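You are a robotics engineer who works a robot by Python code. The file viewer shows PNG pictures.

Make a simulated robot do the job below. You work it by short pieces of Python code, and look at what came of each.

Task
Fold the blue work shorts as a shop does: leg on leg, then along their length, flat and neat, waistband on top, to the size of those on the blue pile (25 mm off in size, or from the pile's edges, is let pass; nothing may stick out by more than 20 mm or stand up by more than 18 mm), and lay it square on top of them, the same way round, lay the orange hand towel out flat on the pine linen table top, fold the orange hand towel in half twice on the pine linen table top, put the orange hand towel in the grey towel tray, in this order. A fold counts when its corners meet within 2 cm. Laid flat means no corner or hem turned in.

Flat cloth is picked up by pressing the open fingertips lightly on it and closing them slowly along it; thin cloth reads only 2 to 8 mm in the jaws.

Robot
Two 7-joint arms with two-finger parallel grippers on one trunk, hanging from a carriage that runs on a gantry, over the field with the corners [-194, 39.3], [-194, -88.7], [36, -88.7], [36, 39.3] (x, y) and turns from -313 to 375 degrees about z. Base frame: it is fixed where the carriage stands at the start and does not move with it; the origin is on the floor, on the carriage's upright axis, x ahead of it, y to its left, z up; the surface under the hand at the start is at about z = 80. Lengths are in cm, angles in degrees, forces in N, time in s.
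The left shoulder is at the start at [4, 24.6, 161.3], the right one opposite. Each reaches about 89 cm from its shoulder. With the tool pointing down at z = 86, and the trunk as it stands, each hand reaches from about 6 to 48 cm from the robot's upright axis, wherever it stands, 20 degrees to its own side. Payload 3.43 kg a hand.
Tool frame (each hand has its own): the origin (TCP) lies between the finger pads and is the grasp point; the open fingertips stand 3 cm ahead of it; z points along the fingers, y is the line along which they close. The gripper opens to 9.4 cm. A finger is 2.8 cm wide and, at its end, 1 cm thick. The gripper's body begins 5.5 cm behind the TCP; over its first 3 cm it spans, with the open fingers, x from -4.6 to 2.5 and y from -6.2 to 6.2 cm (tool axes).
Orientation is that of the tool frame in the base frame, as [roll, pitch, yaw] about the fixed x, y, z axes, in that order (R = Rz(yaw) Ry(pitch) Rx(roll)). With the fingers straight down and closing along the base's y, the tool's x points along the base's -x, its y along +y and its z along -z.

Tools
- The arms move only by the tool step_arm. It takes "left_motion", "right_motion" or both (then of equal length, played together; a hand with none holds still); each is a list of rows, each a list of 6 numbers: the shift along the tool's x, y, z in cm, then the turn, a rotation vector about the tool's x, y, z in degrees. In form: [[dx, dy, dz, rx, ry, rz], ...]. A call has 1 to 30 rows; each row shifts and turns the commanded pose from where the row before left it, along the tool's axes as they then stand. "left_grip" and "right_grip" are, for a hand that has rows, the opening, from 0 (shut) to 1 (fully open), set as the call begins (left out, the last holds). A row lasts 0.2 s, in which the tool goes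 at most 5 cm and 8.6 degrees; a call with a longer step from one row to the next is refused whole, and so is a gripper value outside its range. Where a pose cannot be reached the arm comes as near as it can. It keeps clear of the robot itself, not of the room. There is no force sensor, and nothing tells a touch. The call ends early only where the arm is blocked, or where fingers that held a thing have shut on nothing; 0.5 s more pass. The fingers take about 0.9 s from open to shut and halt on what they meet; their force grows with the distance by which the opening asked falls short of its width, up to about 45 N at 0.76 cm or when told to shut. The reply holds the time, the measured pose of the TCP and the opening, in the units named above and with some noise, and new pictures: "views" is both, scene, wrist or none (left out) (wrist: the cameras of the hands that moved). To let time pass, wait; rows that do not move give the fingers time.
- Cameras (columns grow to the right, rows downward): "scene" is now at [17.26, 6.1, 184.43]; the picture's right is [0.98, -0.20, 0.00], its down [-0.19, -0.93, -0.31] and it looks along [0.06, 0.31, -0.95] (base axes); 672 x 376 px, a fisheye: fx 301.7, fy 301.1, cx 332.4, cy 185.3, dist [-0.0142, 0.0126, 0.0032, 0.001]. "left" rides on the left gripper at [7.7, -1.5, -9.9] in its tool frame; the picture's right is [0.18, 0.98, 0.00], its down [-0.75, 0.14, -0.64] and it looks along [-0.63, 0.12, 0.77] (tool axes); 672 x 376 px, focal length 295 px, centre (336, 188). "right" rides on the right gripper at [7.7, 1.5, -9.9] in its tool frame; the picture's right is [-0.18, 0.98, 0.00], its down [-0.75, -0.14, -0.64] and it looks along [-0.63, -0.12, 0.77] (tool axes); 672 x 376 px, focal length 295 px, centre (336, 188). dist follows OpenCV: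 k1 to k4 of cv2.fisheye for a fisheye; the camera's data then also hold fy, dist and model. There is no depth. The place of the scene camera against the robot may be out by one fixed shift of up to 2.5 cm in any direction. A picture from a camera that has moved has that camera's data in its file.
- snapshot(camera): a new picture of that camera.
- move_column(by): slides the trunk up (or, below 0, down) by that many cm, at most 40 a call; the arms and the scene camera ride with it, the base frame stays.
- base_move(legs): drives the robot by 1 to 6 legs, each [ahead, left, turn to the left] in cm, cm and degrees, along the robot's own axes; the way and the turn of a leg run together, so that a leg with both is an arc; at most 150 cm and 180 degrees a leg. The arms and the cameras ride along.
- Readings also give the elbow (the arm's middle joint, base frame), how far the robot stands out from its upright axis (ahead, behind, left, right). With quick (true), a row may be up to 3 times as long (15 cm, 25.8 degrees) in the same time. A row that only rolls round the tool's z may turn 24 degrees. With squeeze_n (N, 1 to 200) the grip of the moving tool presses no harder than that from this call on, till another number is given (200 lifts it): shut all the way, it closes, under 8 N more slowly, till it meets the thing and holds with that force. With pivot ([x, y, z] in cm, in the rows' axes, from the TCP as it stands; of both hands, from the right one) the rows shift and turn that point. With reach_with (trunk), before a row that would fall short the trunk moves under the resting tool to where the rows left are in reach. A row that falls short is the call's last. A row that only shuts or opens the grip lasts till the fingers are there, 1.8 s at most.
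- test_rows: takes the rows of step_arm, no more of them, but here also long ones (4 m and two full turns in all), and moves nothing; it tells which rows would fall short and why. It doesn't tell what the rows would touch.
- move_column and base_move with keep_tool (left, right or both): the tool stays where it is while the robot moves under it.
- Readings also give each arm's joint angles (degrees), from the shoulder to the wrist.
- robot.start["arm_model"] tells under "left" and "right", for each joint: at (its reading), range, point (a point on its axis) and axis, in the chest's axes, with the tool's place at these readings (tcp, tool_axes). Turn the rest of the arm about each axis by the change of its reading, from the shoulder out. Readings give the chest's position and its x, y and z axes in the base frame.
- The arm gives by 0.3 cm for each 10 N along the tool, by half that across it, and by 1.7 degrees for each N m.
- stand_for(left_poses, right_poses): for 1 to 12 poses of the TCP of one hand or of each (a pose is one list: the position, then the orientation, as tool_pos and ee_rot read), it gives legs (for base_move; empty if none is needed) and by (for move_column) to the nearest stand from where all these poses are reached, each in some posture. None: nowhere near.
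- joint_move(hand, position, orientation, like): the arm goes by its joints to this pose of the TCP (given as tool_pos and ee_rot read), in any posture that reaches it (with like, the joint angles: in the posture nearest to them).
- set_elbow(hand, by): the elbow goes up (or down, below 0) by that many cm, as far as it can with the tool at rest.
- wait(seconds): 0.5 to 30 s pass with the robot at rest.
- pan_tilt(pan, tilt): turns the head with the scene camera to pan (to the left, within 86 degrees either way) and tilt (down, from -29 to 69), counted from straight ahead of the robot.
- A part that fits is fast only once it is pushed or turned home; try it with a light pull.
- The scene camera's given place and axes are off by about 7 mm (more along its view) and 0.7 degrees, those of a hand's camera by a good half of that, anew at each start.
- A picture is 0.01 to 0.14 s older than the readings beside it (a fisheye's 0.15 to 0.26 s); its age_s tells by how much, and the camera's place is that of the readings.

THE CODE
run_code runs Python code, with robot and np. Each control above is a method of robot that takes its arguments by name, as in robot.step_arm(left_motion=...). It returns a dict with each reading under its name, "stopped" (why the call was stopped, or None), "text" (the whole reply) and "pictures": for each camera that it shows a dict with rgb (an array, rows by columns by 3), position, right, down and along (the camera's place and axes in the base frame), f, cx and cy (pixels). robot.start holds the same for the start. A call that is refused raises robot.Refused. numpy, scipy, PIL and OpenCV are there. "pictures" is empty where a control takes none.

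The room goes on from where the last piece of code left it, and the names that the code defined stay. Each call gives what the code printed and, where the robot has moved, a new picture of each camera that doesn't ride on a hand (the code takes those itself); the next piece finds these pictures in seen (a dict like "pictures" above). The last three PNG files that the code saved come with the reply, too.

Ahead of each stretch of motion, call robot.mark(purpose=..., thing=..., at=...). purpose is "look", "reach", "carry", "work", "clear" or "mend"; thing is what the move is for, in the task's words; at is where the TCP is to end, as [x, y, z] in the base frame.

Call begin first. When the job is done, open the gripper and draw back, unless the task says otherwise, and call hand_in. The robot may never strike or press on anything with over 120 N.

Request:
begin()

```text
The code runs in /workdir/runs/start0.
clock: 0.0
left_tool_pos: [25.1, 30.13, 110.6]
left_ee_rot: [-180.0, 0.0, 179.9]
left_gripper_width: 9.41
left_joint angles: [-30.0, -3.1, 7.2, 123.7, 15.3, -93.6, -23.1]
left_elbow: [-10.3, 23.2, 130.5]
right_tool_pos: [46.23, 2.87, 110.35]
right_ee_rot: [-180.0, 0.0, -180.0]
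right_gripper_width: 9.41
right_joint angles: [16.8, -10.5, -28.6, 73.4, -14.7, -93.2, 45.0]
right_elbow: [16.2, -17.0, 130.5]
trunk travel left (down, up): [-76.6, 1.5]
robot x, y, heading: [-0.08, 0.03, -0.3]
stands out: [52.0, 17.0, 36.0, 31.0]
chest position: [0.0, -0.0, 161.34]
chest axes: [[1.0, 0.0, 0.0], [0.0, 1.0, 0.0], [0.0, 0.0, 1.0]]
head pan, tilt: [78.3, 71.7]
at 0 s; pictures: scene
```

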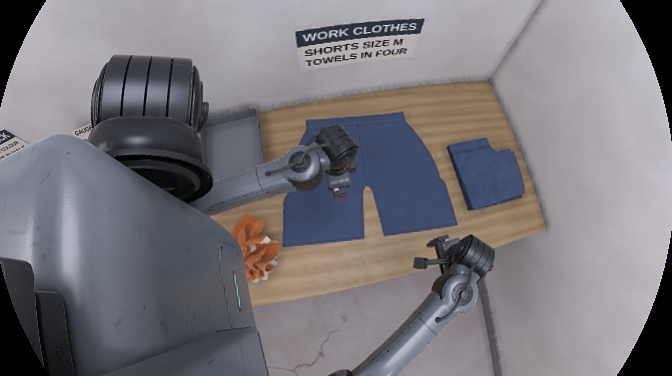

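```python
import numpy as np, cv2, json
from PIL import Image
print({k:(v if k not in('pictures',) else None) for k,v in robot.start.items()})
for c in ['scene','left','right']:
    r=robot.snapshot(camera=c)
    p=r['pictures'][c]
    print(c,{k:v for k,v in p.items() if k!='rgb'})
    Image.fromarray(p['rgb']).resize((1344,752),Image.LANCZOS).save(f'{c}0.png')
```

```text
{'stopped': None, 'text': 'clock: 0.0\nleft_tool_pos: [25.1, 30.13, 110.6]\nleft_ee_rot: [-180.0, 0.0, 179.9]\nleft_gripper_width: 9.41\nleft_joint angles: [-30.0, -3.1, 7.2, 123.7, 15.3, -93.6, -23.1]\nleft_elbow: [-10.3, 23.2, 130.5]\nright_tool_pos: [46.23, 2.87, 110.35]\nright_ee_rot: [-180.0, 0.0, -180.0]\nright_gripper_width: 9.41\nright_joint angles: [16.8, -10.5, -28.6, 73.4, -14.7, -93.2, 45.0]\nright_elbow: [16.2, -17.0, 130.5]\ntrunk travel left (down, up): [-76.6, 1.5]\nrobot x, y, heading: [-0.08, 0.03, -0.3]\nstands out: [52.0, 17.0, 36.0, 31.0]\nchest position: [0.0, -0.0, 161.34]\nchest axes: [[1.0, 0.0, 0.0], [0.0, 1.0, 0.0], [0.0, 0.0, 1.0]]\nhead pan, tilt: [78.3, 71.7]', 'clock': 0.0, 'left_tool_pos': [25.1, 30.13, 110.6], 'left_ee_rot': [-180.0, 0.0, 179.9], 'left_gripper_width': 9.41, 'left_joint angles': [-30.0, -3.1, 7.2, 123.7, 15.3, -93.6, -23.1], 'left_elbow': [-10.3, 23.2, 130.5], 'right_tool_pos': [46.23, 2.87, 110.35], 'right_ee_rot': [-180.0, 0.0, -180.0], 'right_gripper_width': 9.41, 'right_joint angles': [16.8, -10.5, -28.6, 73.4, -14.7, -93.2, 45.0], 'right_elbow': [16.2, -17.0, 130.5], 'trunk travel left (down, up)': [-76.6, 1.5], 'robot x, y, heading': [-0.08, 0.03, -0.3], 'stands out': [52.0, 17.0, 36.0, 31.0], 'chest position': [0.0, -0.0, 161.34], 'chest axes': [[1.0, 0.0, 0.0], [0.0, 1.0, 0.0], [0.0, 0.0, 1.0]], 'head pan, tilt': [78.3, 71.7], 'pictures': None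, 'arm_model': {'left': {'at': [-30.04, -3.08, 7.23, 123.69, 15.28, -93.61, -23.14], 'range': [[-66.0, 170.0], [-23.0, 147.0], [-147.0, 147.0], [2.0, 144.0], [-84.0, 84.0], [-115.0, 115.0], [-172.0, 172.0]], 'point': [[4.0, 17.32, 0.0], [4.0, 24.62, 0.0], [-1.08, 24.07, -8.78], [-10.26, 23.19, -30.86], [17.91, 27.07, -32.24], [25.09, 30.12, -31.74], [25.09, 30.12, -37.24]], 'axis': [[0.0, -1.0, 0.0], [0.8657, 0.0, -0.5006], [0.4999, 0.0537, 0.8644], [0.1356, -0.9906, -0.0168], [-0.0585, -0.025, 0.998], [0.3914, -0.9202, -0.0001], [-0.0005, -0.0003, 1.0]], 'slides': [False, False, False, False, False, False, False], 'tcp': [25.1, 30.13, -50.74], 'tool_axes': [[-1.0, 0.0017, -0.0005], [0.0017, 1.0, 0.0003], [0.0005, 0.0003, -1.0]]}, 'right': {'at': [16.81, -10.45, -28.6, 73.4, -14.74, -93.21, 45.02], 'range': [[-66.0, 170.0], [-23.0, 147.0], [-147.0, 147.0], [2.0, 144.0], [-84.0, 84.0], [-115.0, 115.0], [-172.0, 172.0]], 'point': [[4.0, -17.32, 0.0], [4.0, -24.62, 0.0], [6.89, -22.77, -9.57], [16.19, -17.0, -30.84], [40.73, -2.64, -32.43], [46.24, 2.88, -31.99], [46.24, 2.88, -37.49]], 'axis': [[0.0, -1.0, 0.0], [-0.9573, 0.0, -0.2893], [0.2845, 0.1814, -0.9414], [0.5043, -0.8634, -0.014], [0.0396, 0.0393, -0.9984], [0.7072, -0.7071, 0.0002], [0.0, -0.0003, -1.0]], 'slides': [False, False, False, False, False, False, False], 'tcp': [46.24, 2.87, -50.99], 'tool_axes': [[-1.0, 0.0004, 0.0], [0.0004, 1.0, -0.0003], [0.0, -0.0003, -1.0]]}}}
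scene {'position': array([ 17.26,   6.1 , 184.43]), 'right': array([ 0.9793, -0.2024,  0.    ]), 'down': array([-0.1922, -0.93  , -0.3134]), 'along': array([ 0.0634,  0.3069, -0.9496]), 'f': 301.7, 'cx': 332.4, 'cy': 185.3, 'fy': 301.1, 'dist': array([-0.0142,  0.0126,  0.0032,  0.001 ]), 'model': 'fisheye', 'age_s': 0.186}
left {'position': array([ 17.4 ,  28.77, 120.54]), 'right': array([-0.1812,  0.9834, -0.0012]), 'down': array([0.754 , 0.1397, 0.6419]), 'along': array([ 0.6314,  0.1154, -0.7668]), 'f': 294.9, 'cx': 336.0, 'cy': 188.0, 'age_s': 0.021}
right {'position': array([ 38.39,   4.32, 120.31]), 'right': array([ 0.1856,  0.9826, -0.0018]), 'down': array([ 0.7536, -0.1413,  0.6419]), 'along': array([ 0.6305, -0.1204, -0.7668]), 'f': 294.9, 'cx': 336.0, 'cy': 188.0, 'age_s': 0.036}
at 0 s; pictures: scene0.png, left0.png, right0.png
```

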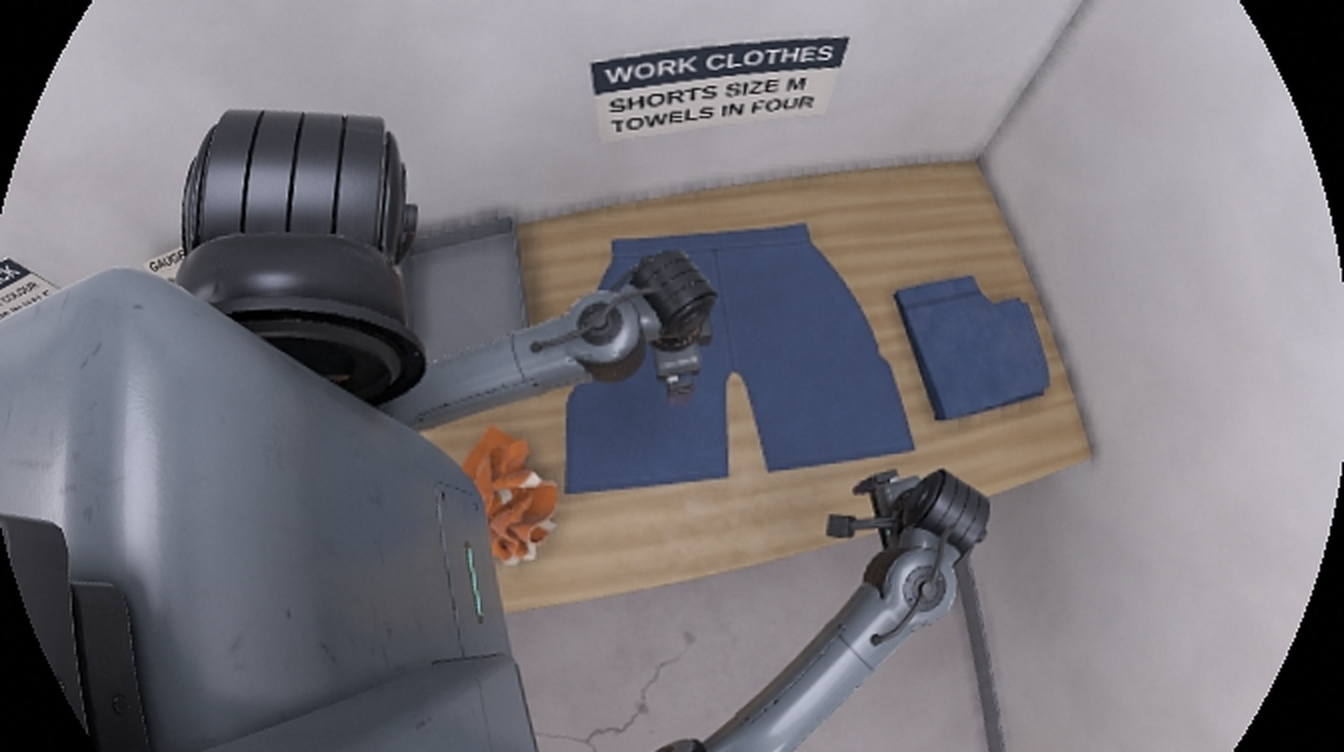

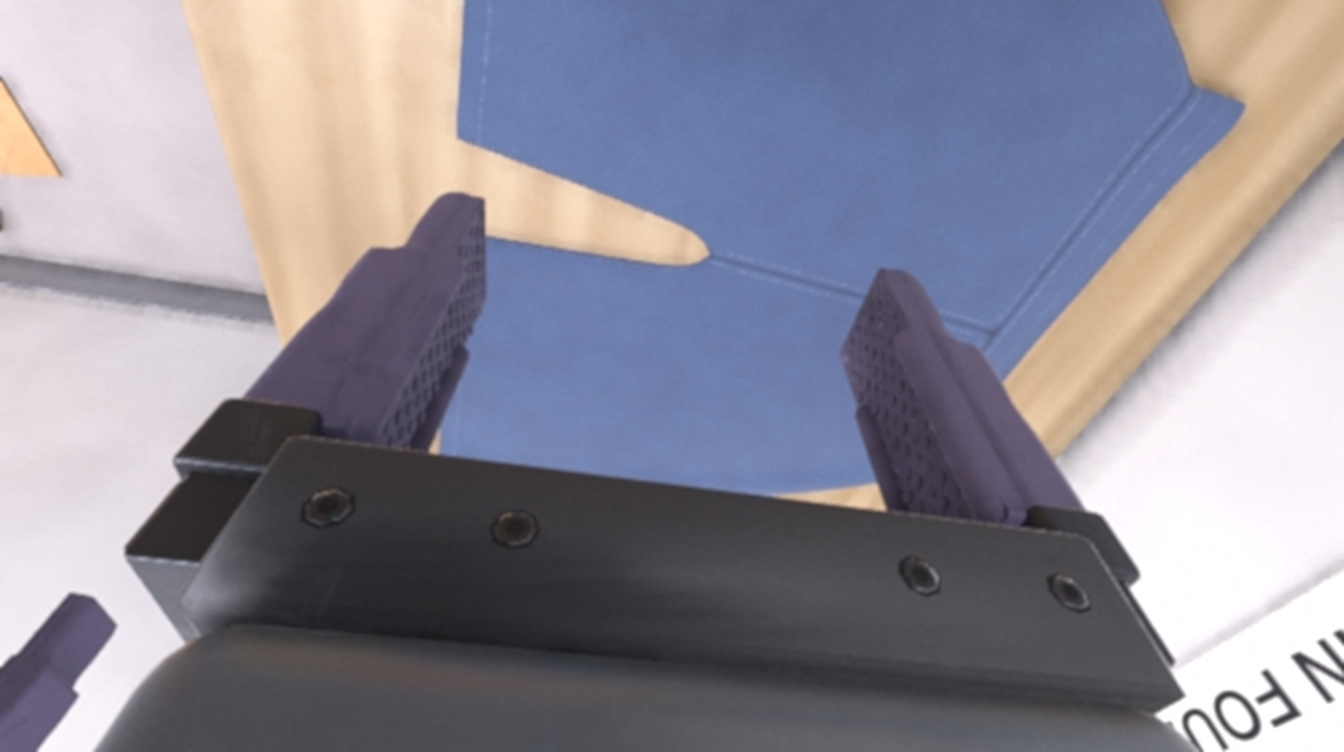

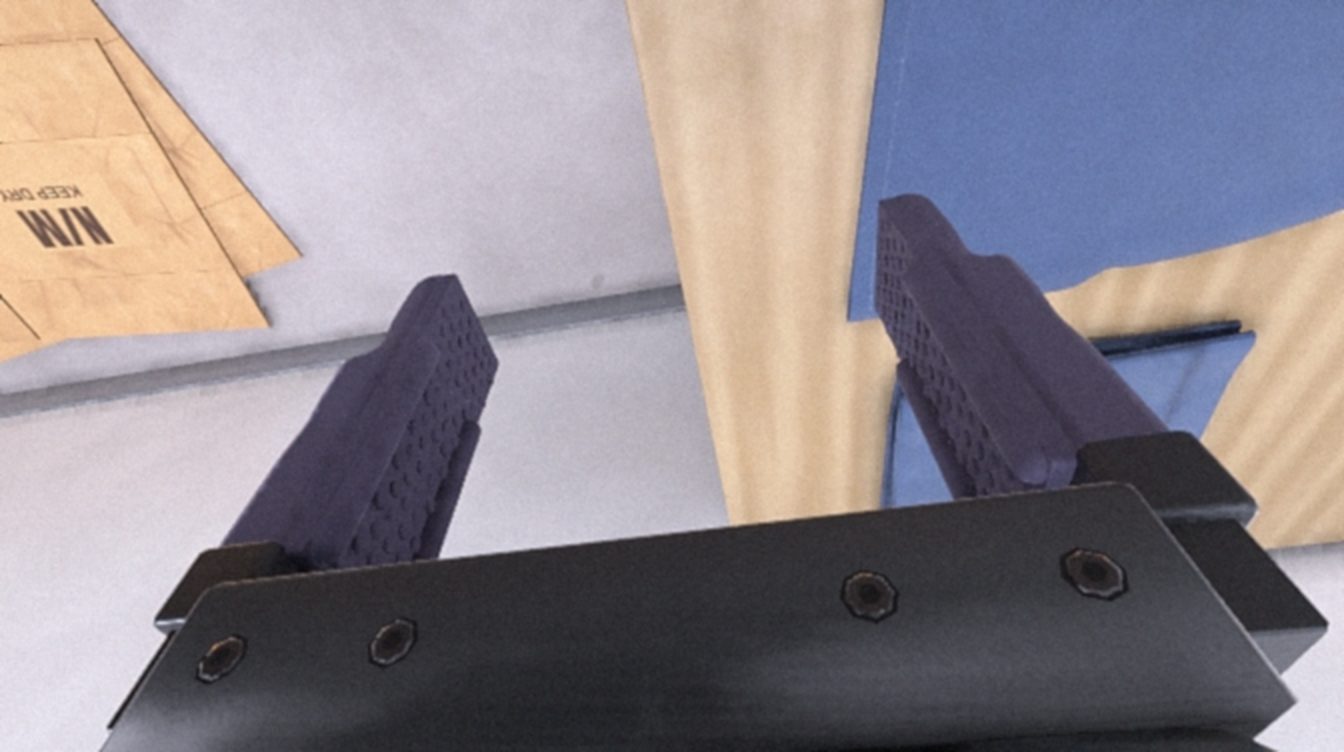

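```python
open('/workdir/lib.py','w').write('''
import numpy as np, cv2
from PIL import Image, ImageDraw
from scipy.spatial.transform import Rotation as Rot, Slerp
def proj(p,P):
    P=np.asarray(P,float); d=P-np.asarray(p['position'])
    x=d@np.asarray(p['right']); y=d@np.asarray(p['down']); z=d@np.asarray(p['along'])
    if p.get('model')=='fisheye':
        r=np.hypot(x,y)+1e-9; th=np.arctan2(r,z); k=p['dist']
        td=th*(1+k[0]*th**2+k[1]*th**4+k[2]*th**6+k[3]*th**8)
        return np.stack([p['cx']+p['f']*td*x/r,p['cy']+p['fy']*td*y/r],-1)
    z=np.where(z<0.1,np.nan,z)
    return np.stack([p['cx']+p['f']*x/z,p['cy']+p['f']*y/z],-1)
def ray(p,u,v):
    if p.get('model')=='fisheye':
        a=(u-p['cx'])/p['f']; b=(v-p['cy'])/p['fy']; td=np.hypot(a,b)+1e-12; k=p['dist']; th=td
        for i in range(20): th=td/(1+k[0]*th**2+k[1]*th**4+k[2]*th**6+k[3]*th**8)
        c=np.array([np.sin(th)*a/td,np.sin(th)*b/td,np.cos(th)])
    else:
        c=np.array([(u-p['cx'])/p['f'],(v-p['cy'])/p['f'],1.])
    d=c[0]*np.asarray(p['right'])+c[1]*np.asarray(p['down'])+c[2]*np.asarray(p['along'])
    return d/np.linalg.norm(d)
def unp(p,u,v,z=80):
    d=ray(p,u,v); o=np.asarray(p['position']); return o+d*(z-o[2])/d[2]
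def tri(obs):
    A=np.zeros((3,3));b=np.zeros(3)
    for p,u,v in obs:
        d=ray(p,u,v);M=np.eye(3)-np.outer(d,d);A+=M;b+=M@np.asarray(p['position'])
    X=np.linalg.solve(A,b)
    return X,[np.round(proj(p,X)-[u,v],1) for p,u,v in obs]
def ortho(p,x0,x1,y0,y1,z=80,s=10,name=None,grid=10,marks=None):
    xs=x0+(np.arange(int((x1-x0)*s))+.5)/s; ys=y1-(np.arange(int((y1-y0)*s))+.5)/s
    X,Y=np.meshgrid(xs,ys); uv=np.nan_to_num(proj(p,np.stack([X,Y,np.full_like(X,z)],-1)),nan=-99).astype(np.float32)
    im=cv2.remap(np.ascontiguousarray(p['rgb']),uv[...,0],uv[...,1],cv2.INTER_CUBIC)
    if name:
        o=im.copy()
        if grid:
            g=o.copy()
            for x in range(int(np.ceil(x0/grid))*grid,int(x1)+1,grid):
                c=int((x-x0)*s); cv2.line(g,(c,0),(c,o.shape[0]),(255,255,255),1)
            for y in range(int(np.ceil(y0/grid))*grid,int(y1)+1,grid):
                c=int((y1-y)*s); cv2.line(g,(0,c),(o.shape[1],c),(255,255,255),1)
            o=cv2.addWeighted(o,.75,g,.25,0)
            for x in range(int(np.ceil(x0/grid))*grid,int(x1)+1,grid):
                cv2.putText(o,str(x),(int((x-x0)*s)+2,12),0,.45,(255,255,0),1)
            for y in range(int(np.ceil(y0/grid))*grid,int(y1)+1,grid):
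                cv2.putText(o,str(y),(2,int((y1-y)*s)-2),0,.45,(255,255,0),1)
        for m in (marks or []):
            cv2.drawMarker(o,(int((m[0]-x0)*s),int((y1-m[1])*s)),(255,0,0),0,9,1)
        Image.fromarray(o).save(name)
    return im
def crop(p,u0,u1,v0,v1,k,name,gain=1):
    im=np.clip(p['rgb'][v0:v1,u0:u1].astype(float)*gain,0,255).astype(np.uint8)
    Image.fromarray(im).resize(((u1-u0)*k,(v1-v0)*k),Image.BICUBIC).save(name)
def big(p,name,k=2):
    Image.fromarray(p['rgb']).resize((672*k,376*k),Image.LANCZOS).save(name)
''')
exec(open('/workdir/lib.py').read())
P0={c:robot.snapshot(camera=c)['pictures'][c] for c in ['scene','left','right']}
ortho(P0['scene'],-40,100,-10,80,80,9,'o.png')
ortho(P0['left'],-10,90,0,75,80,10,'ol.png')
crop(P0['scene'],430,550,120,230,9,'c.png',1.5)
```

```text
at 0 s; pictures: o.png, ol.png, c.png
```

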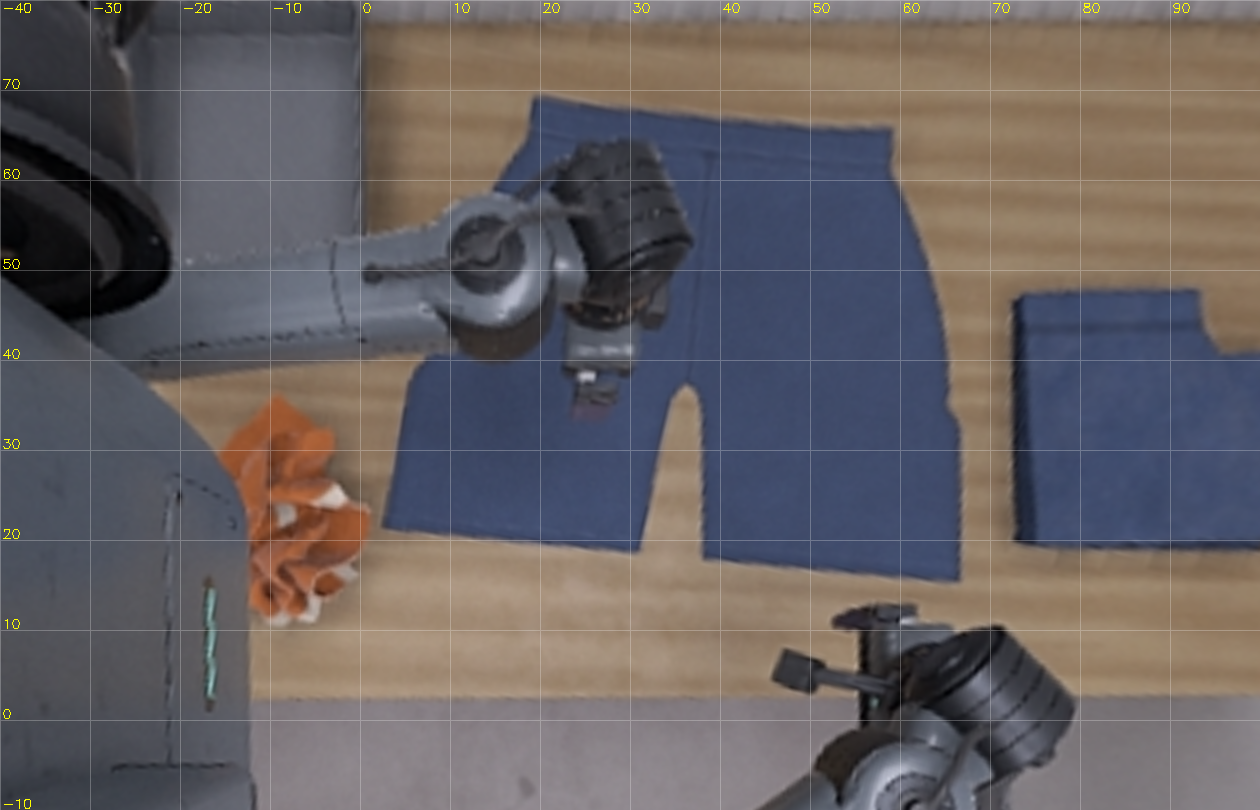

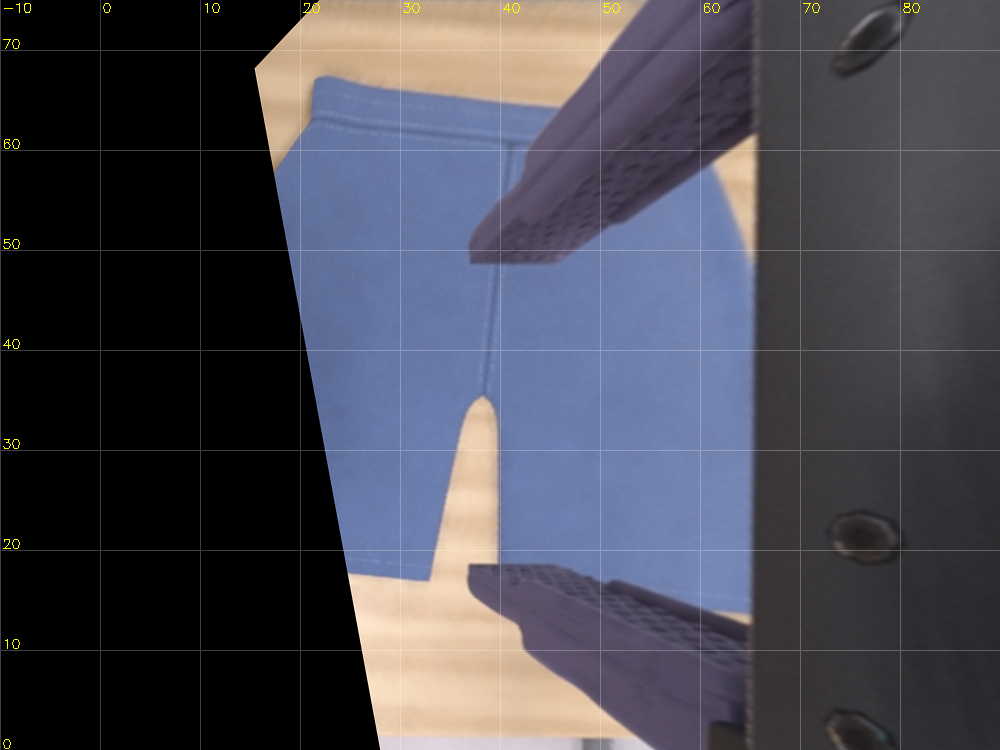

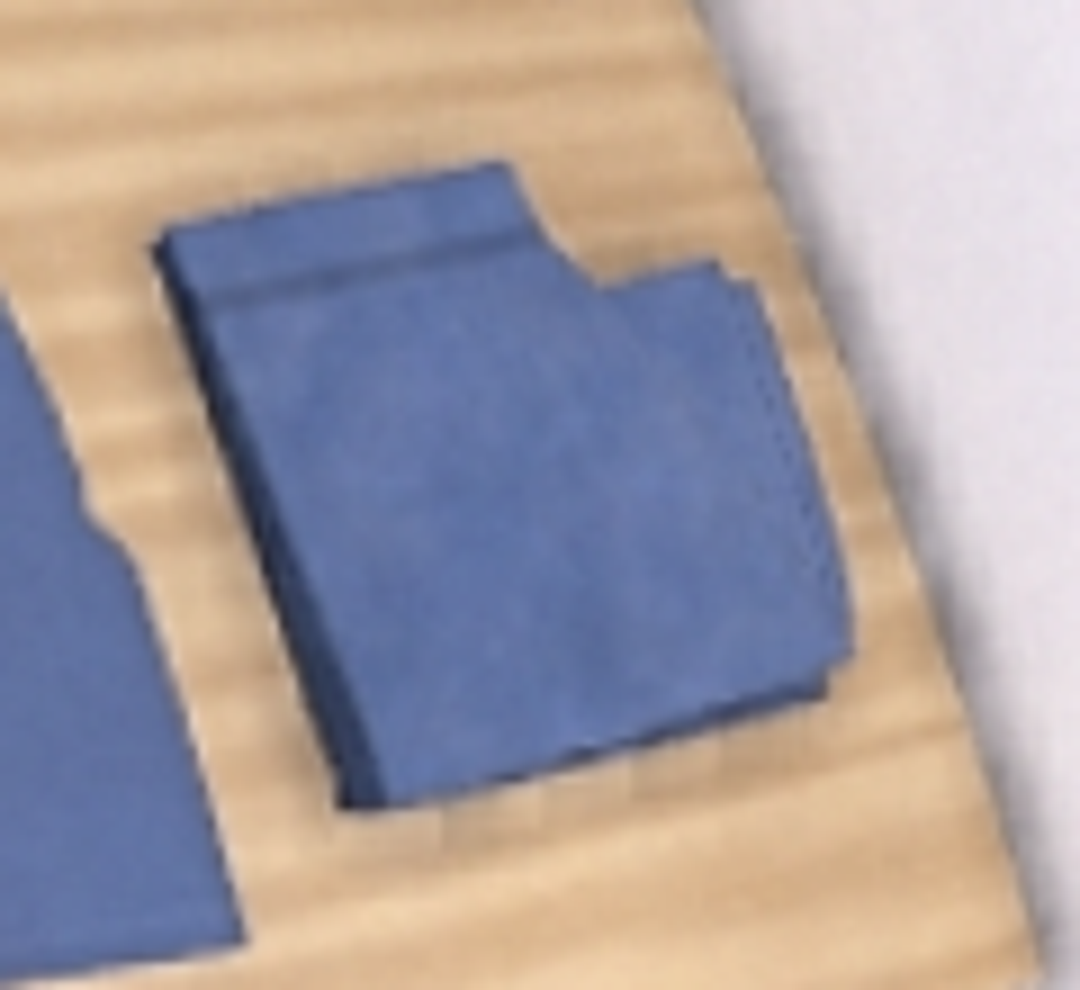

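```python
ortho(P0['scene'],50,120,0,70,80,14,'o.png')
ortho(P0['right'],40,120,-10,60,80,12,'or.png')
ortho(P0['scene'],50,120,0,70,83,14,'o2.png')
```

```text
at 0 s; pictures: o.png, or.png, o2.png
```

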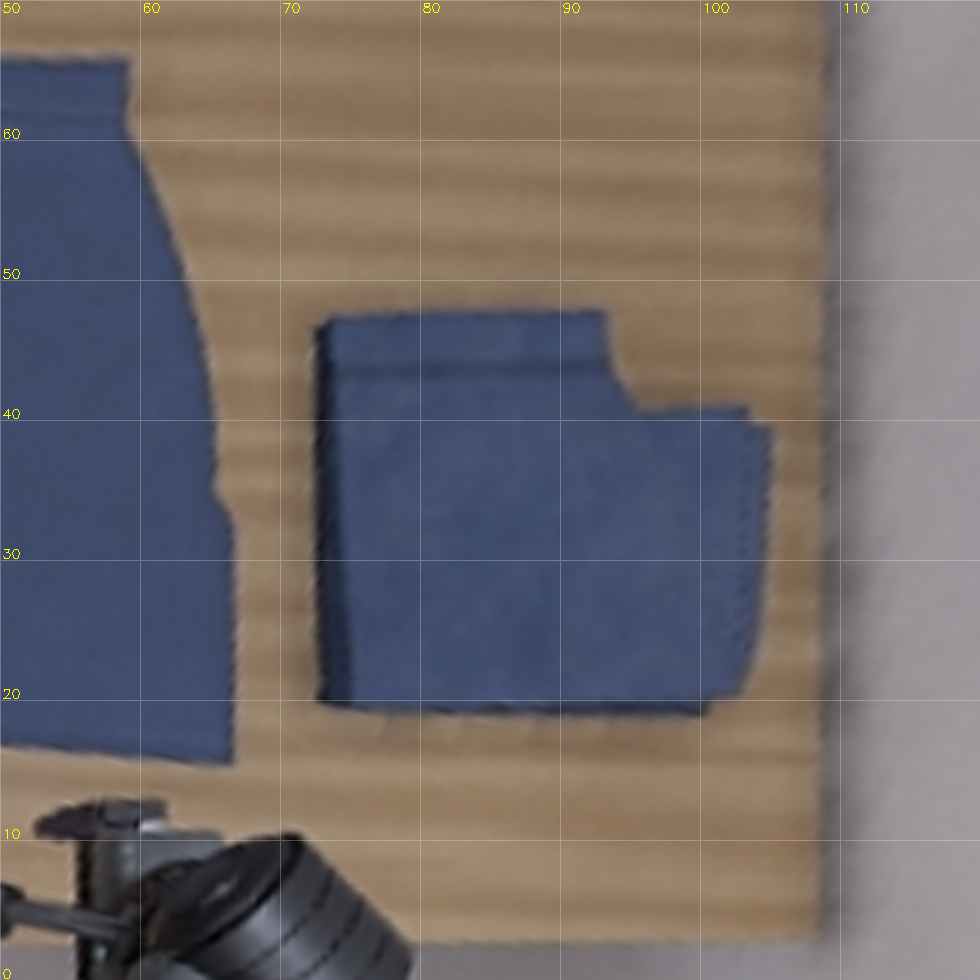

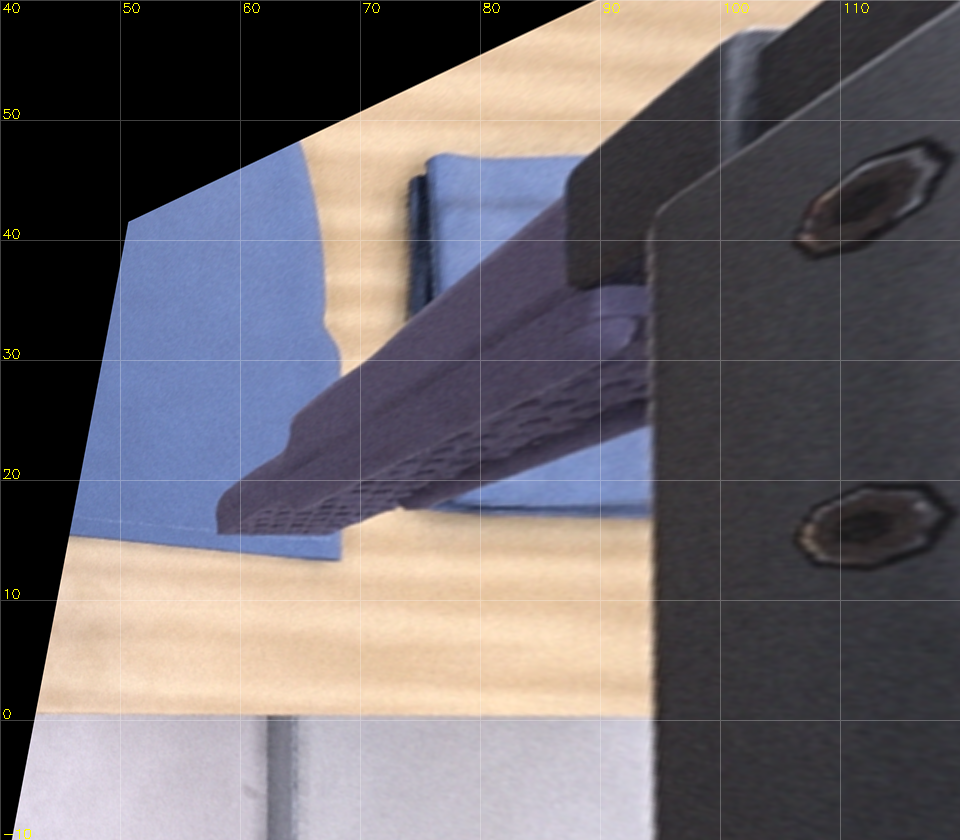

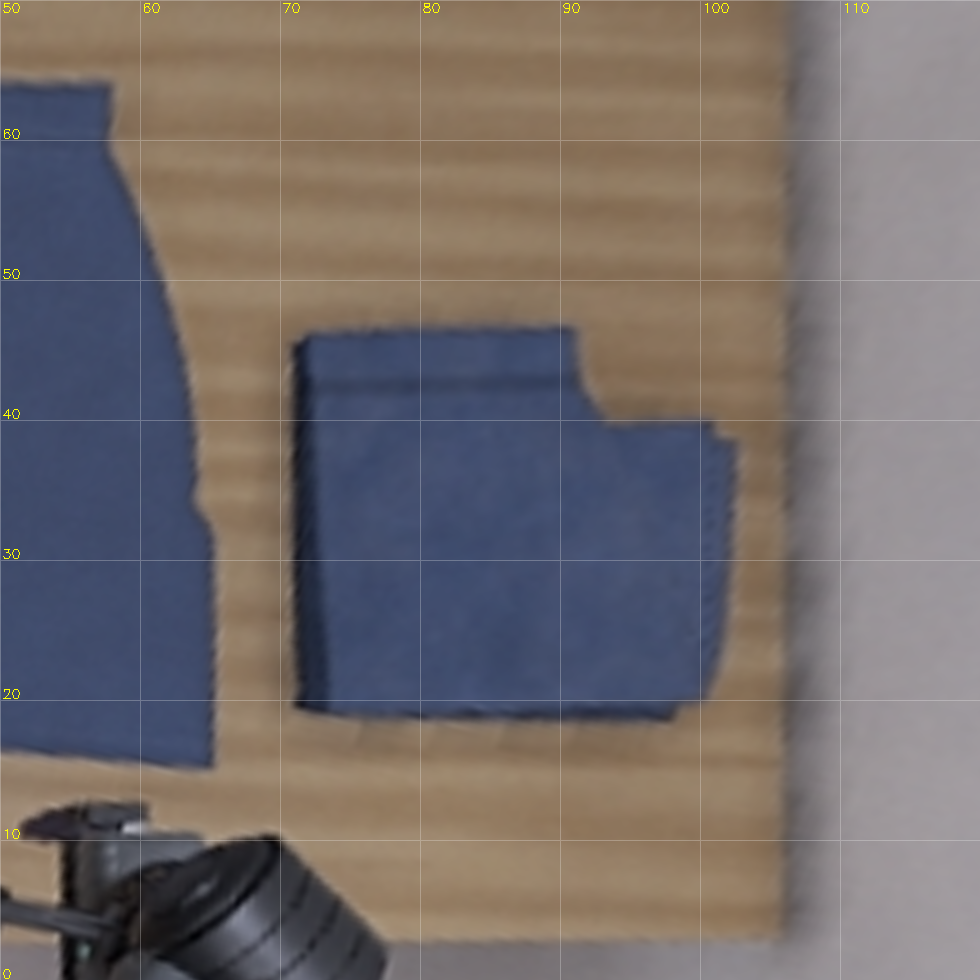

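```python
import time
def avg(c,n=8):
    ps=[robot.snapshot(camera=c)['pictures'][c] for i in range(n)]
    p=dict(ps[-1]); p['rgb']=np.clip(np.mean([q['rgb'].astype(float) for q in ps],0)+.5,0,255).astype(np.uint8)
    for k in ['position','right','down','along']: p[k]=np.mean([q[k] for q in ps],0)
    return p
P0={c:avg(c) for c in ['scene','left','right']}
crop(P0['left'],540,672,0,110,8,'a.png')
crop(P0['right'],400,672,120,280,5,'b.png',1.3)
crop(P0['scene'],215,300,200,295,10,'c.png',1.3)
print([m for m in dir(robot) if not m.startswith('_')])
```

```text
['Refused', 'start']
at 0 s; pictures: a.png, b.png, c.png
```

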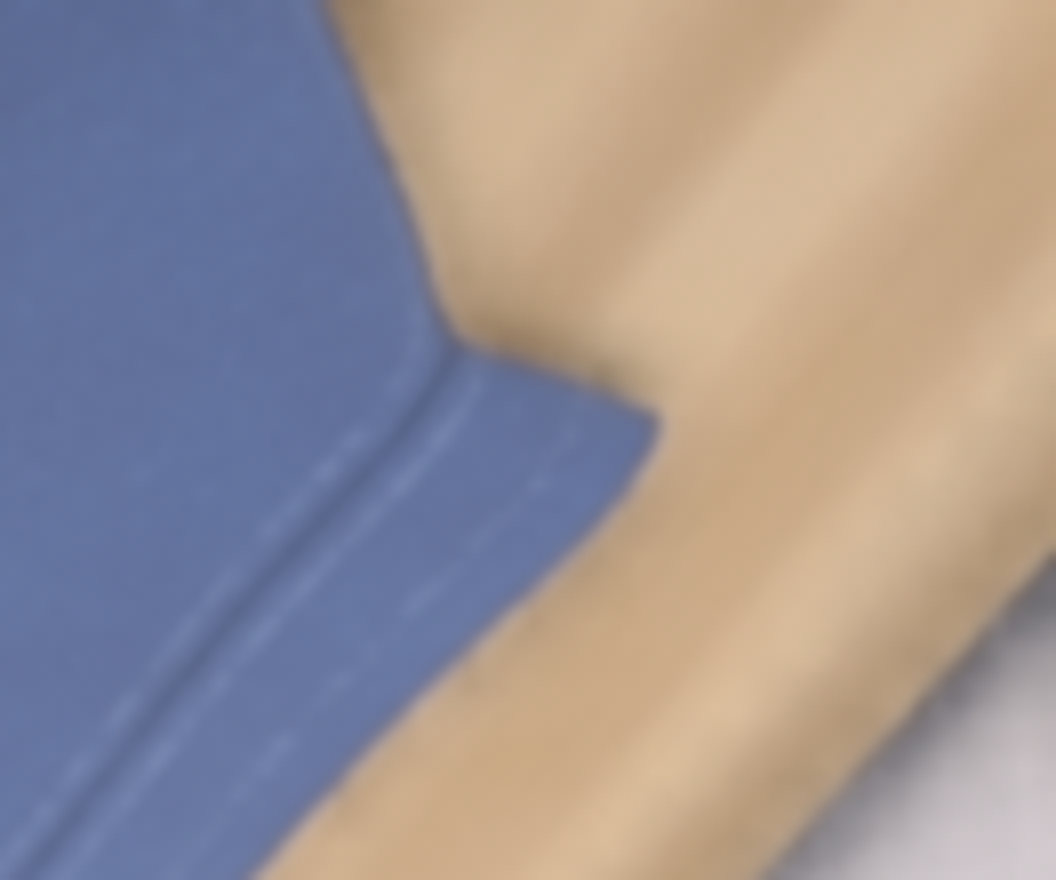

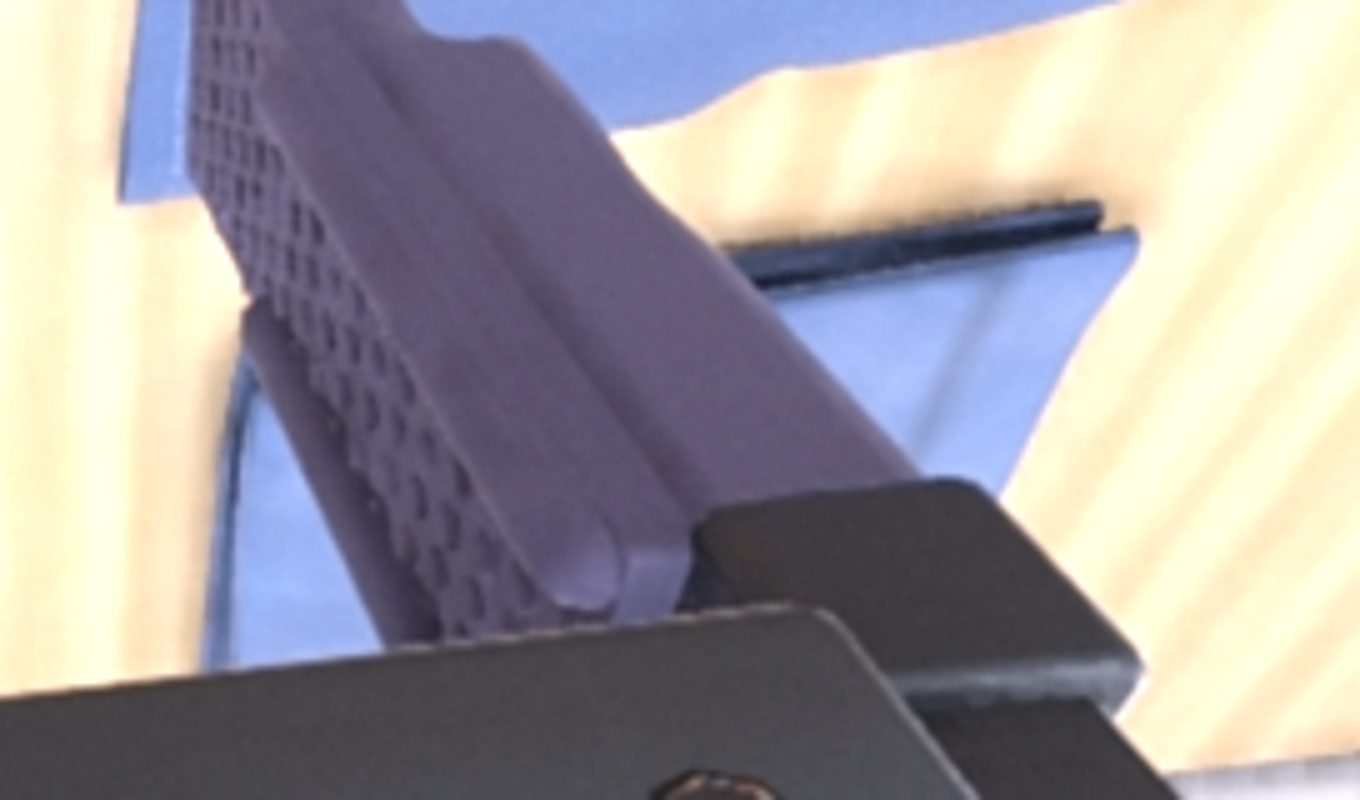

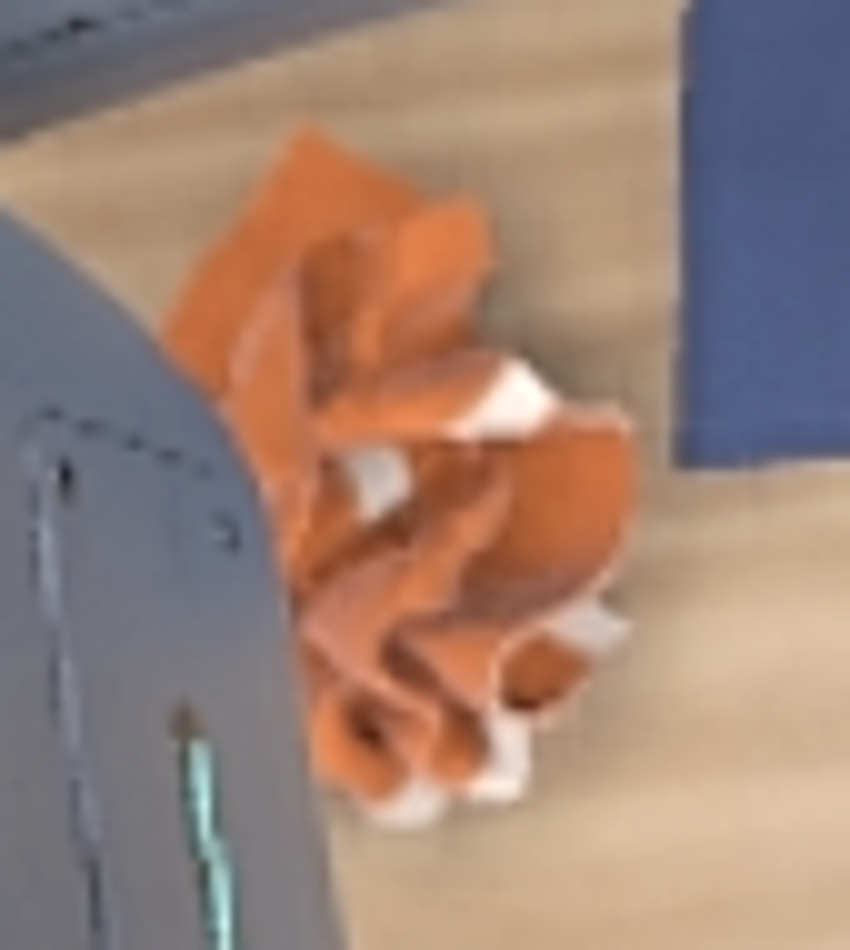

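```python
open('/workdir/lib2.py','w').write('''
def Rm(rpy): return Rot.from_euler('xyz',rpy,degrees=True).as_matrix()
def rpy(R): return Rot.from_matrix(R).as_euler('xyz',degrees=True)
def Rax(ax,a):
    ax=np.asarray(ax,float); return Rot.from_rotvec(ax/np.linalg.norm(ax)*np.radians(a)).as_matrix()
RD=np.diag([-1.,1,-1])
def ori(cam,lean=0,lean_dir=0):
    # fingers down; cam = azimuth of tool x (camera side); body leans by lean toward azimuth lean_dir
    R=Rax([0,0,1],cam-180)@RD
    a=np.radians(lean_dir)
    return Rax([-np.sin(a),np.cos(a),0],lean)@R
def rows_from(cur,poses):
    p,R=cur; out=[]
    for q,S in poses:
        out.append(list(R.T@(np.asarray(q)-p))+list(Rot.from_matrix(R.T@S).as_rotvec(degrees=True))); p,R=np.asarray(q,float),S
    return [[float(x) for x in r] for r in out]
def fk(h,q):
    m=robot.start['arm_model'][h]; R=np.eye(3); t=np.zeros(3); pts=[];axs=[]
    for i in range(7):
        c=np.array(m['point'][i]); pts.append(R@c+t); axs.append(R@np.array(m['axis'][i]))
        A=Rax(m['axis'][i],q[i]-m['at'][i]); t=R@(c-A@c)+t; R=R@A
    return R@np.array(m['tcp'])+t, R@np.array(m['tool_axes']).T, np.array(pts), np.array(axs)
def ik(h,p,R,q0,it=60):
    m=robot.start['arm_model'][h]; rg=np.array(m['range']); q=np.array(q0,float); lo=rg[:,0]+3; hi=rg[:,1]-3
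    for k in range(it):
        t,S,pts,axs=fk(h,q); e=np.r_[p-t,20*Rot.from_matrix(R@S.T).as_rotvec()]
        if np.linalg.norm(e)<.05: break
        J=np.vstack([np.cross(axs,t-pts).T,20*axs.T]); w=np.ones(7)
        for z in range(3):
            Jw=J*w; dq=np.degrees(Jw.T@np.linalg.solve(Jw@Jw.T+2*np.eye(6),e))
            bad=((q<=lo)&(dq<0))|((q>=hi)&(dq>0))
            if not (bad&(w>0)).any(): break
            w[bad]=0
        dq*=min(1,15/np.abs(dq).max()) if np.abs(dq).max()>0 else 1
        q=np.clip(q+dq,lo,hi)
    return q,np.linalg.norm(e),pts
''')
exec(open('/workdir/lib2.py').read())
S=robot.start
CMD={h:(np.array(S[h+'_tool_pos']),Rm(S[h+'_ee_rot'])) for h in ['left','right']}
for h in ['left','right']:
    t,R,pts,ax=fk(h,S[h+'_joint angles']);print(t,np.linalg.norm(pts[3]-pts[1]),np.linalg.norm(pts[5]-pts[3]))
for z in [95,100,105,110,115,120]:
    r=robot.test_rows(left_motion=rows_from(CMD['left'],[([25,15,z],ori(180,30,60)),([0,0,z],ori(180,45,90))]))
    print(z,r['text'])
print(r.keys())
```

```text
[ 25.14397497  30.09931795 -50.72147505] 34.02546272637524 36.033056418716875
[ 46.2298364    2.9222636  -50.97438589] 34.025962146572724 36.05021599708029
95 left hand would fall short: row 1, 2 (row 1: the arm would meet the robot's body; short by 9.6 cm and 13.0 degrees; another posture of the arm reaches the last pose; with reach_with the robot looks for a place from which the rows are in reach)
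100 left hand would fall short: row 1, 2 (row 1: the arm would meet the robot's body; short by 3.5 cm and 6.0 degrees; another posture of the arm reaches the last pose; with reach_with the robot looks for a place from which the rows are in reach)
105 left hand would fall short: row 2 (row 2: the arm would meet the robot's body; short by 25.5 cm and 21.0 degrees; another posture of the arm reaches the last pose; with reach_with the robot looks for a place from which the rows are in reach)
110 left hand would fall short: row 1, 2 (row 1: the arm would meet the robot's body; short by 10.1 cm and 20.0 degrees; another posture of the arm reaches the last pose; with reach_with the robot looks for a place from which the rows are in reach)
115 left hand would fall short: row 1, 2 (row 1: the arm would meet the robot's body; short by 12.1 cm and 23.0 degrees; another posture of the arm reaches the last pose; with reach_with the robot looks for a place from which the rows are in reach)
120 left hand would fall short: row 1, 2 (row 1: the arm would meet the robot's body; short by 14.6 cm and 24.0 degrees; another posture of the arm reaches the last pose; with reach_with the robot looks for a place from which the rows are in reach)
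dict_keys(['stopped', 'text', 'left hand would fall short', 'pictures'])
at 0 s; pictures: scene
```

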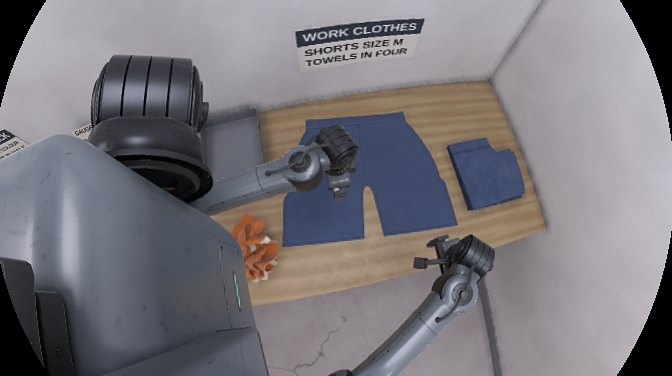

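```python
for xy in [(0,0),(8,0),(-8,0)]:
  for z in [115,120,125,130,135,140]:
    r=robot.test_rows(left_motion=rows_from(CMD['left'],[([xy[0],xy[1],z],ori(0,90,90))]))
    print(xy,z,r['text'][-230:])
```

```text
(0, 0) 115 uld fall short: row 1 (row 1: the arm would meet the robot's body; short by 37.5 cm and 171.0 degrees; another posture of the arm reaches the last pose; with reach_with the robot looks for a place from which the rows are in reach)
(0, 0) 120 uld fall short: row 1 (row 1: the arm would meet the robot's body; short by 38.2 cm and 171.0 degrees; another posture of the arm reaches the last pose; with reach_with the robot looks for a place from which the rows are in reach)
(0, 0) 125 uld fall short: row 1 (row 1: the arm would meet the robot's body; short by 39.5 cm and 171.0 degrees; another posture of the arm reaches the last pose; with reach_with the robot looks for a place from which the rows are in reach)
(0, 0) 130 uld fall short: row 1 (row 1: the arm would meet the robot's body; short by 40.3 cm and 166.0 degrees; another posture of the arm reaches the last pose; with reach_with the robot looks for a place from which the rows are in reach)
(0, 0) 135 uld fall short: row 1 (row 1: the arm would meet the robot's body; short by 42.5 cm and 166.0 degrees; another posture of the arm reaches the last pose; with reach_with the robot looks for a place from which the rows are in reach)
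(0, 0) 140 uld fall short: row 1 (row 1: the arm would meet the robot's body; short by 45.0 cm and 166.0 degrees; no clear posture reaches the last pose from here; with reach_with the robot looks for a place from which the rows are in reach)
(8, 0) 115 uld fall short: row 1 (row 1: the arm would meet the robot's body; short by 33.1 cm and 171.0 degrees; another posture of the arm reaches the last pose; with reach_with the robot looks for a place from which the rows are in reach)
(8, 0) 120 uld fall short: row 1 (row 1: the arm would meet the robot's body; short by 33.9 cm and 170.0 degrees; another posture of the arm reaches the last pose; with reach_with the robot looks for a place from which the rows are in reach)
(8, 0) 125 uld fall short: row 1 (row 1: the arm would meet the robot's body; short by 35.4 cm and 170.0 degrees; another posture of the arm reaches the last pose; with reach_with the robot looks for a place from which the rows are in reach)
(8, 0) 130 uld fall short: row 1 (row 1: the arm would meet the robot's body; short by 36.6 cm and 166.0 degrees; another posture of the arm reaches the last pose; with reach_with the robot looks for a place from which the rows are in reach)
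(8, 0) 135 uld fall short: row 1 (row 1: the arm would meet the robot's body; short by 39.0 cm and 166.0 degrees; another posture of the arm reaches the last pose; with reach_with the robot looks for a place from which the rows are in reach)
(8, 0) 140 uld fall short: row 1 (row 1: the arm would meet the robot's body; short by 41.1 cm and 163.0 degrees; no clear posture reaches the last pose from here; with reach_with the robot looks for a place from which the rows are in reach)
(-8, 0) 115 uld fall short: row 1 (row 1: the arm would meet the robot's body; short by 42.8 cm and 172.0 degrees; another posture of the arm reaches the last pose; with reach_with the robot looks for a place from which the rows are in reach)
(-8, 0) 120 uld fall short: row 1 (row 1: the arm would meet the robot's body; short by 43.6 cm and 172.0 degrees; another posture of the arm reaches the last pose; with reach_with the robot looks for a place from which the rows are in reach)
(-8, 0) 125 uld fall short: row 1 (row 1: the arm would meet the robot's body; short by 44.7 cm and 171.0 degrees; another posture of the arm reaches the last pose; with reach_with the robot looks for a place from which the rows are in reach)
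(-8, 0) 130 uld fall short: row 1 (row 1: the arm would meet the robot's body; short by 46.3 cm and 171.0 degrees; another posture of the arm reaches the last pose; with reach_with the robot looks for a place from which the rows are in reach)
(-8, 0) 135 uld fall short: row 1 (row 1: the arm would meet the robot's body; short by 46.9 cm and 166.0 degrees; another posture of the arm reaches the last pose; with reach_with the robot looks for a place from which the rows are in reach)
(-8, 0) 140 uld fall short: row 1 (row 1: the arm would meet the robot's body; short by 49.3 cm and 166.0 degrees; no clear posture reaches the last pose from here; with reach_with the robot looks for a place from which the rows are in reach)
at 0 s; pictures: scene
```

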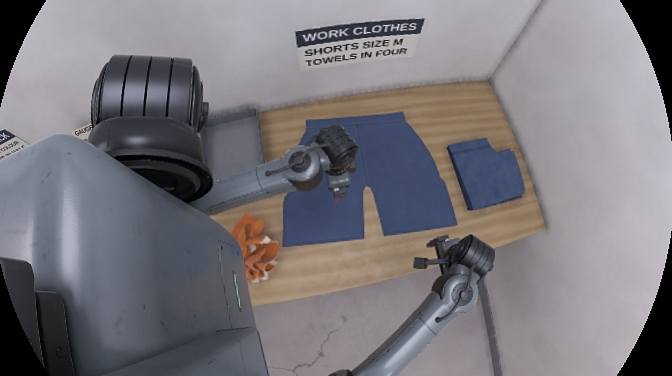

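```python
C=np.array([38.3,35.4,80.]); az=84.6
V=np.array([np.cos(np.radians(az)),np.sin(np.radians(az)),0]); U=np.array([V[1],-V[0],0]); Z=np.array([0,0,1.])
def tcp(tip,R): return np.asarray(tip,float)-3*R[:,2]
def to_stand(st,p,R,cur=(0,0,0,161.34)):
    # pose as seen from stand st, re-expressed as if the robot stood at cur
    A=Rax(Z,cur[2]-st[2]); return A@(np.asarray(p)-[st[0],st[1],st[3]])+[cur[0],cur[1],cur[3]], A@R
def foldposes(camL,camR,lean=30):
    out=[]
    for (uL,hL,uR,hR,ln,sh) in [(-18,10,-30,10,0,0),(-18,0,-30,0,0,0),(-17,7,-26,15,0,0),(-14,12,-14,27,5,0),(17,7,26,15,lean*.8,28),(18,1,30,1,lean,28),(22,8,34,8,lean,28)]:
        RL=ori(camL,ln,az-90); RR=ori(camR,ln,az-90)
        out.append(((tcp(C+(uL-sh)*U+27*V+hL*Z,RL),RL),(tcp(C+(uR-sh)*U-16*V+hR*Z,RR),RR)))
    return out
def evalst(st,poses,verbose=False):
    sc=[]
    for i,h in enumerate(['left','right']):
        q=S[h+'_joint angles']; rg=np.array(S['arm_model'][h]['range'])
        for ps in poses:
            p,R=to_stand(st,*ps[i],cur=(0,0,0,0)); q,e,pts=ik(h,p,R,q)
            if e>.3: return -1
            w=pts[5]; ext=70-np.linalg.norm(w-pts[1])
            d=np.linalg.norm(np.maximum(np.abs(w-[0,0,0])-[12,15,21],0))
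            sc.append(min(ext*2,d-6))
            if verbose: print(h,np.round(q),np.round(pts[3]),round(ext,1),round(d,1))
    return min(sc)
res=[]
ps=foldposes(az+180,az+180)
for hd in [0,15,30,45]:
  for x in [-16,-8,0]:
    for y in [0,10,20,28]:
      for z in [134,142]:
        s=evalst((x,y,hd,z),ps)
        if s>0: res.append((round(s,1),x,y,hd,z))
print(sorted(res)[::-1][:15])
```

```text
[]
at 0 s; pictures: none, as the robot has not moved
```

```python
def show(st,poses):
    for i,h in enumerate(['left','right']):
        q=S[h+'_joint angles']
        for ps in poses:
            p,R=to_stand(st,*ps[i],cur=(0,0,0,0)); q,e,pts=ik(h,p,R,q)
            print(h,np.round(q),'e',round(e,1),'elb',np.round(pts[3]),'wr',np.round(pts[5]),round(np.linalg.norm(pts[5]-pts[1]),1))
show((-8,15,25,138),ps)
```

```text
left [  12.    8.   -4.   93.   32. -107.   30.] e 0.0 elb [ 14.  29. -32.] wr [ 49.  31. -26.] 52.2
left [ 12.   0.   4.  77.  32. -89.  24.] e 0.0 elb [ 14.  25. -32.] wr [ 49.  31. -36.] 57.8
left [  13.    6.   -4.   87.   35. -102.   27.] e 0.0 elb [ 15.  28. -32.] wr [ 50.  31. -29.] 54.4
left [  22.   10.  -13.   84.   35. -112.   34.] e 0.0 elb [ 19.  30. -30.] wr [ 54.  28. -24.] 55.4
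left [  39.    4.  -21.   46.   28. -107.   41.] e 0.0 elb [ 28.  26. -24.] wr [ 62.  23. -31.] 66.2
left [ 48.   0. -15.  20.   0. -93.  67.] e 1.4 elb [ 34.  23. -17.] wr [ 64.  22. -37.] 70.2
left [  54.   -1.  -15.   20.    0. -100.   67.] e 1.3 elb [ 35.  22. -13.] wr [ 67.  20. -30.] 70.2
right [ -22.    4.  -42.  123.  -41. -108.   20.] e 0.0 elb [ -7. -25. -32.] wr [ 17.   0. -26.] 38.2
right [-11.  13. -50. 107. -43. -91.  34.] e 0.0 elb [ -1. -30. -33.] wr [ 17.   0. -36.] 45.6
right [ -10.   14.  -54.  131.    0. -112.   -5.] e 0.8 elb [ -0. -30. -33.] wr [ 20.  -2. -21.] 34.6
right [ -11.    8.  -33.  141.    9. -112.  -33.] e 7.7 elb [ -2. -23. -33.] wr [ 26. -12. -14.] 29.3
right [   1.  -15.    1.  106.   -5. -112.  -53.] e 6.6 elb [  8. -19. -33.] wr [ 43. -18. -25.] 47.2
right [  20.  -10.   11.   64.   -2. -110.  -62.] e 0.0 elb [ 18. -19. -30.] wr [ 54. -21. -38.] 62.6
right [  24.   -8.    8.   68.    9. -112.  -69.] e 3.0 elb [ 20. -19. -29.] wr [ 56. -23. -32.] 61.4
at 0 s; pictures: none, as the robot has not moved
```

```python
def foldposes(camL,camR,lean=25,sh0=30):
    out=[]
    for (uL,hL,uR,hR,ln,sh) in [(-18,10,-30,10,0,0),(-18,0,-30,0,0,0),(-17,6,-26,15,0,0),(-15,9,-15,25,0,0),(15,9,15,25,0,sh0),(17,5,26,14,lean*.6,sh0),(18,1,30,1,lean,sh0),(21,6,33,6,lean*.8,sh0)]:
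        RL=ori(camL,ln,az-90); RR=ori(camR,ln,az-90)
        out.append(((tcp(C+(uL-sh)*U+27*V+hL*Z,RL),RL),(tcp(C+(uR-sh)*U-16*V+hR*Z,RR),RR)))
    return out
ps=foldposes(az+180,az+180)
res=[]
t0=time.time()
for hd in [0,15,30,45]:
  for x in [-14,-7,0,6]:
    for y in [5,15,22,28]:
      for z in [142,147,152]:
        s=evalst((x,y,hd,z),ps)
        if s>0: res.append((round(s,1),x,y,hd,z))
print(sorted(res)[::-1][:25],time.time()-t0)
```

```text
[(np.float64(4.3), 0, 28, 0, 152), (np.float64(3.7), 0, 22, 15, 152), (np.float64(2.3), 0, 28, 15, 152), (np.float64(1.8), 0, 15, 15, 152), (np.float64(1.2), 0, 22, 0, 152), (np.float64(0.4), 6, 5, 15, 152), (np.float64(0.3), 6, 15, 15, 152), (np.float64(0.1), 6, 15, 30, 152)] 6.010270833969116
at 0 s; pictures: none, as the robot has not moved
```

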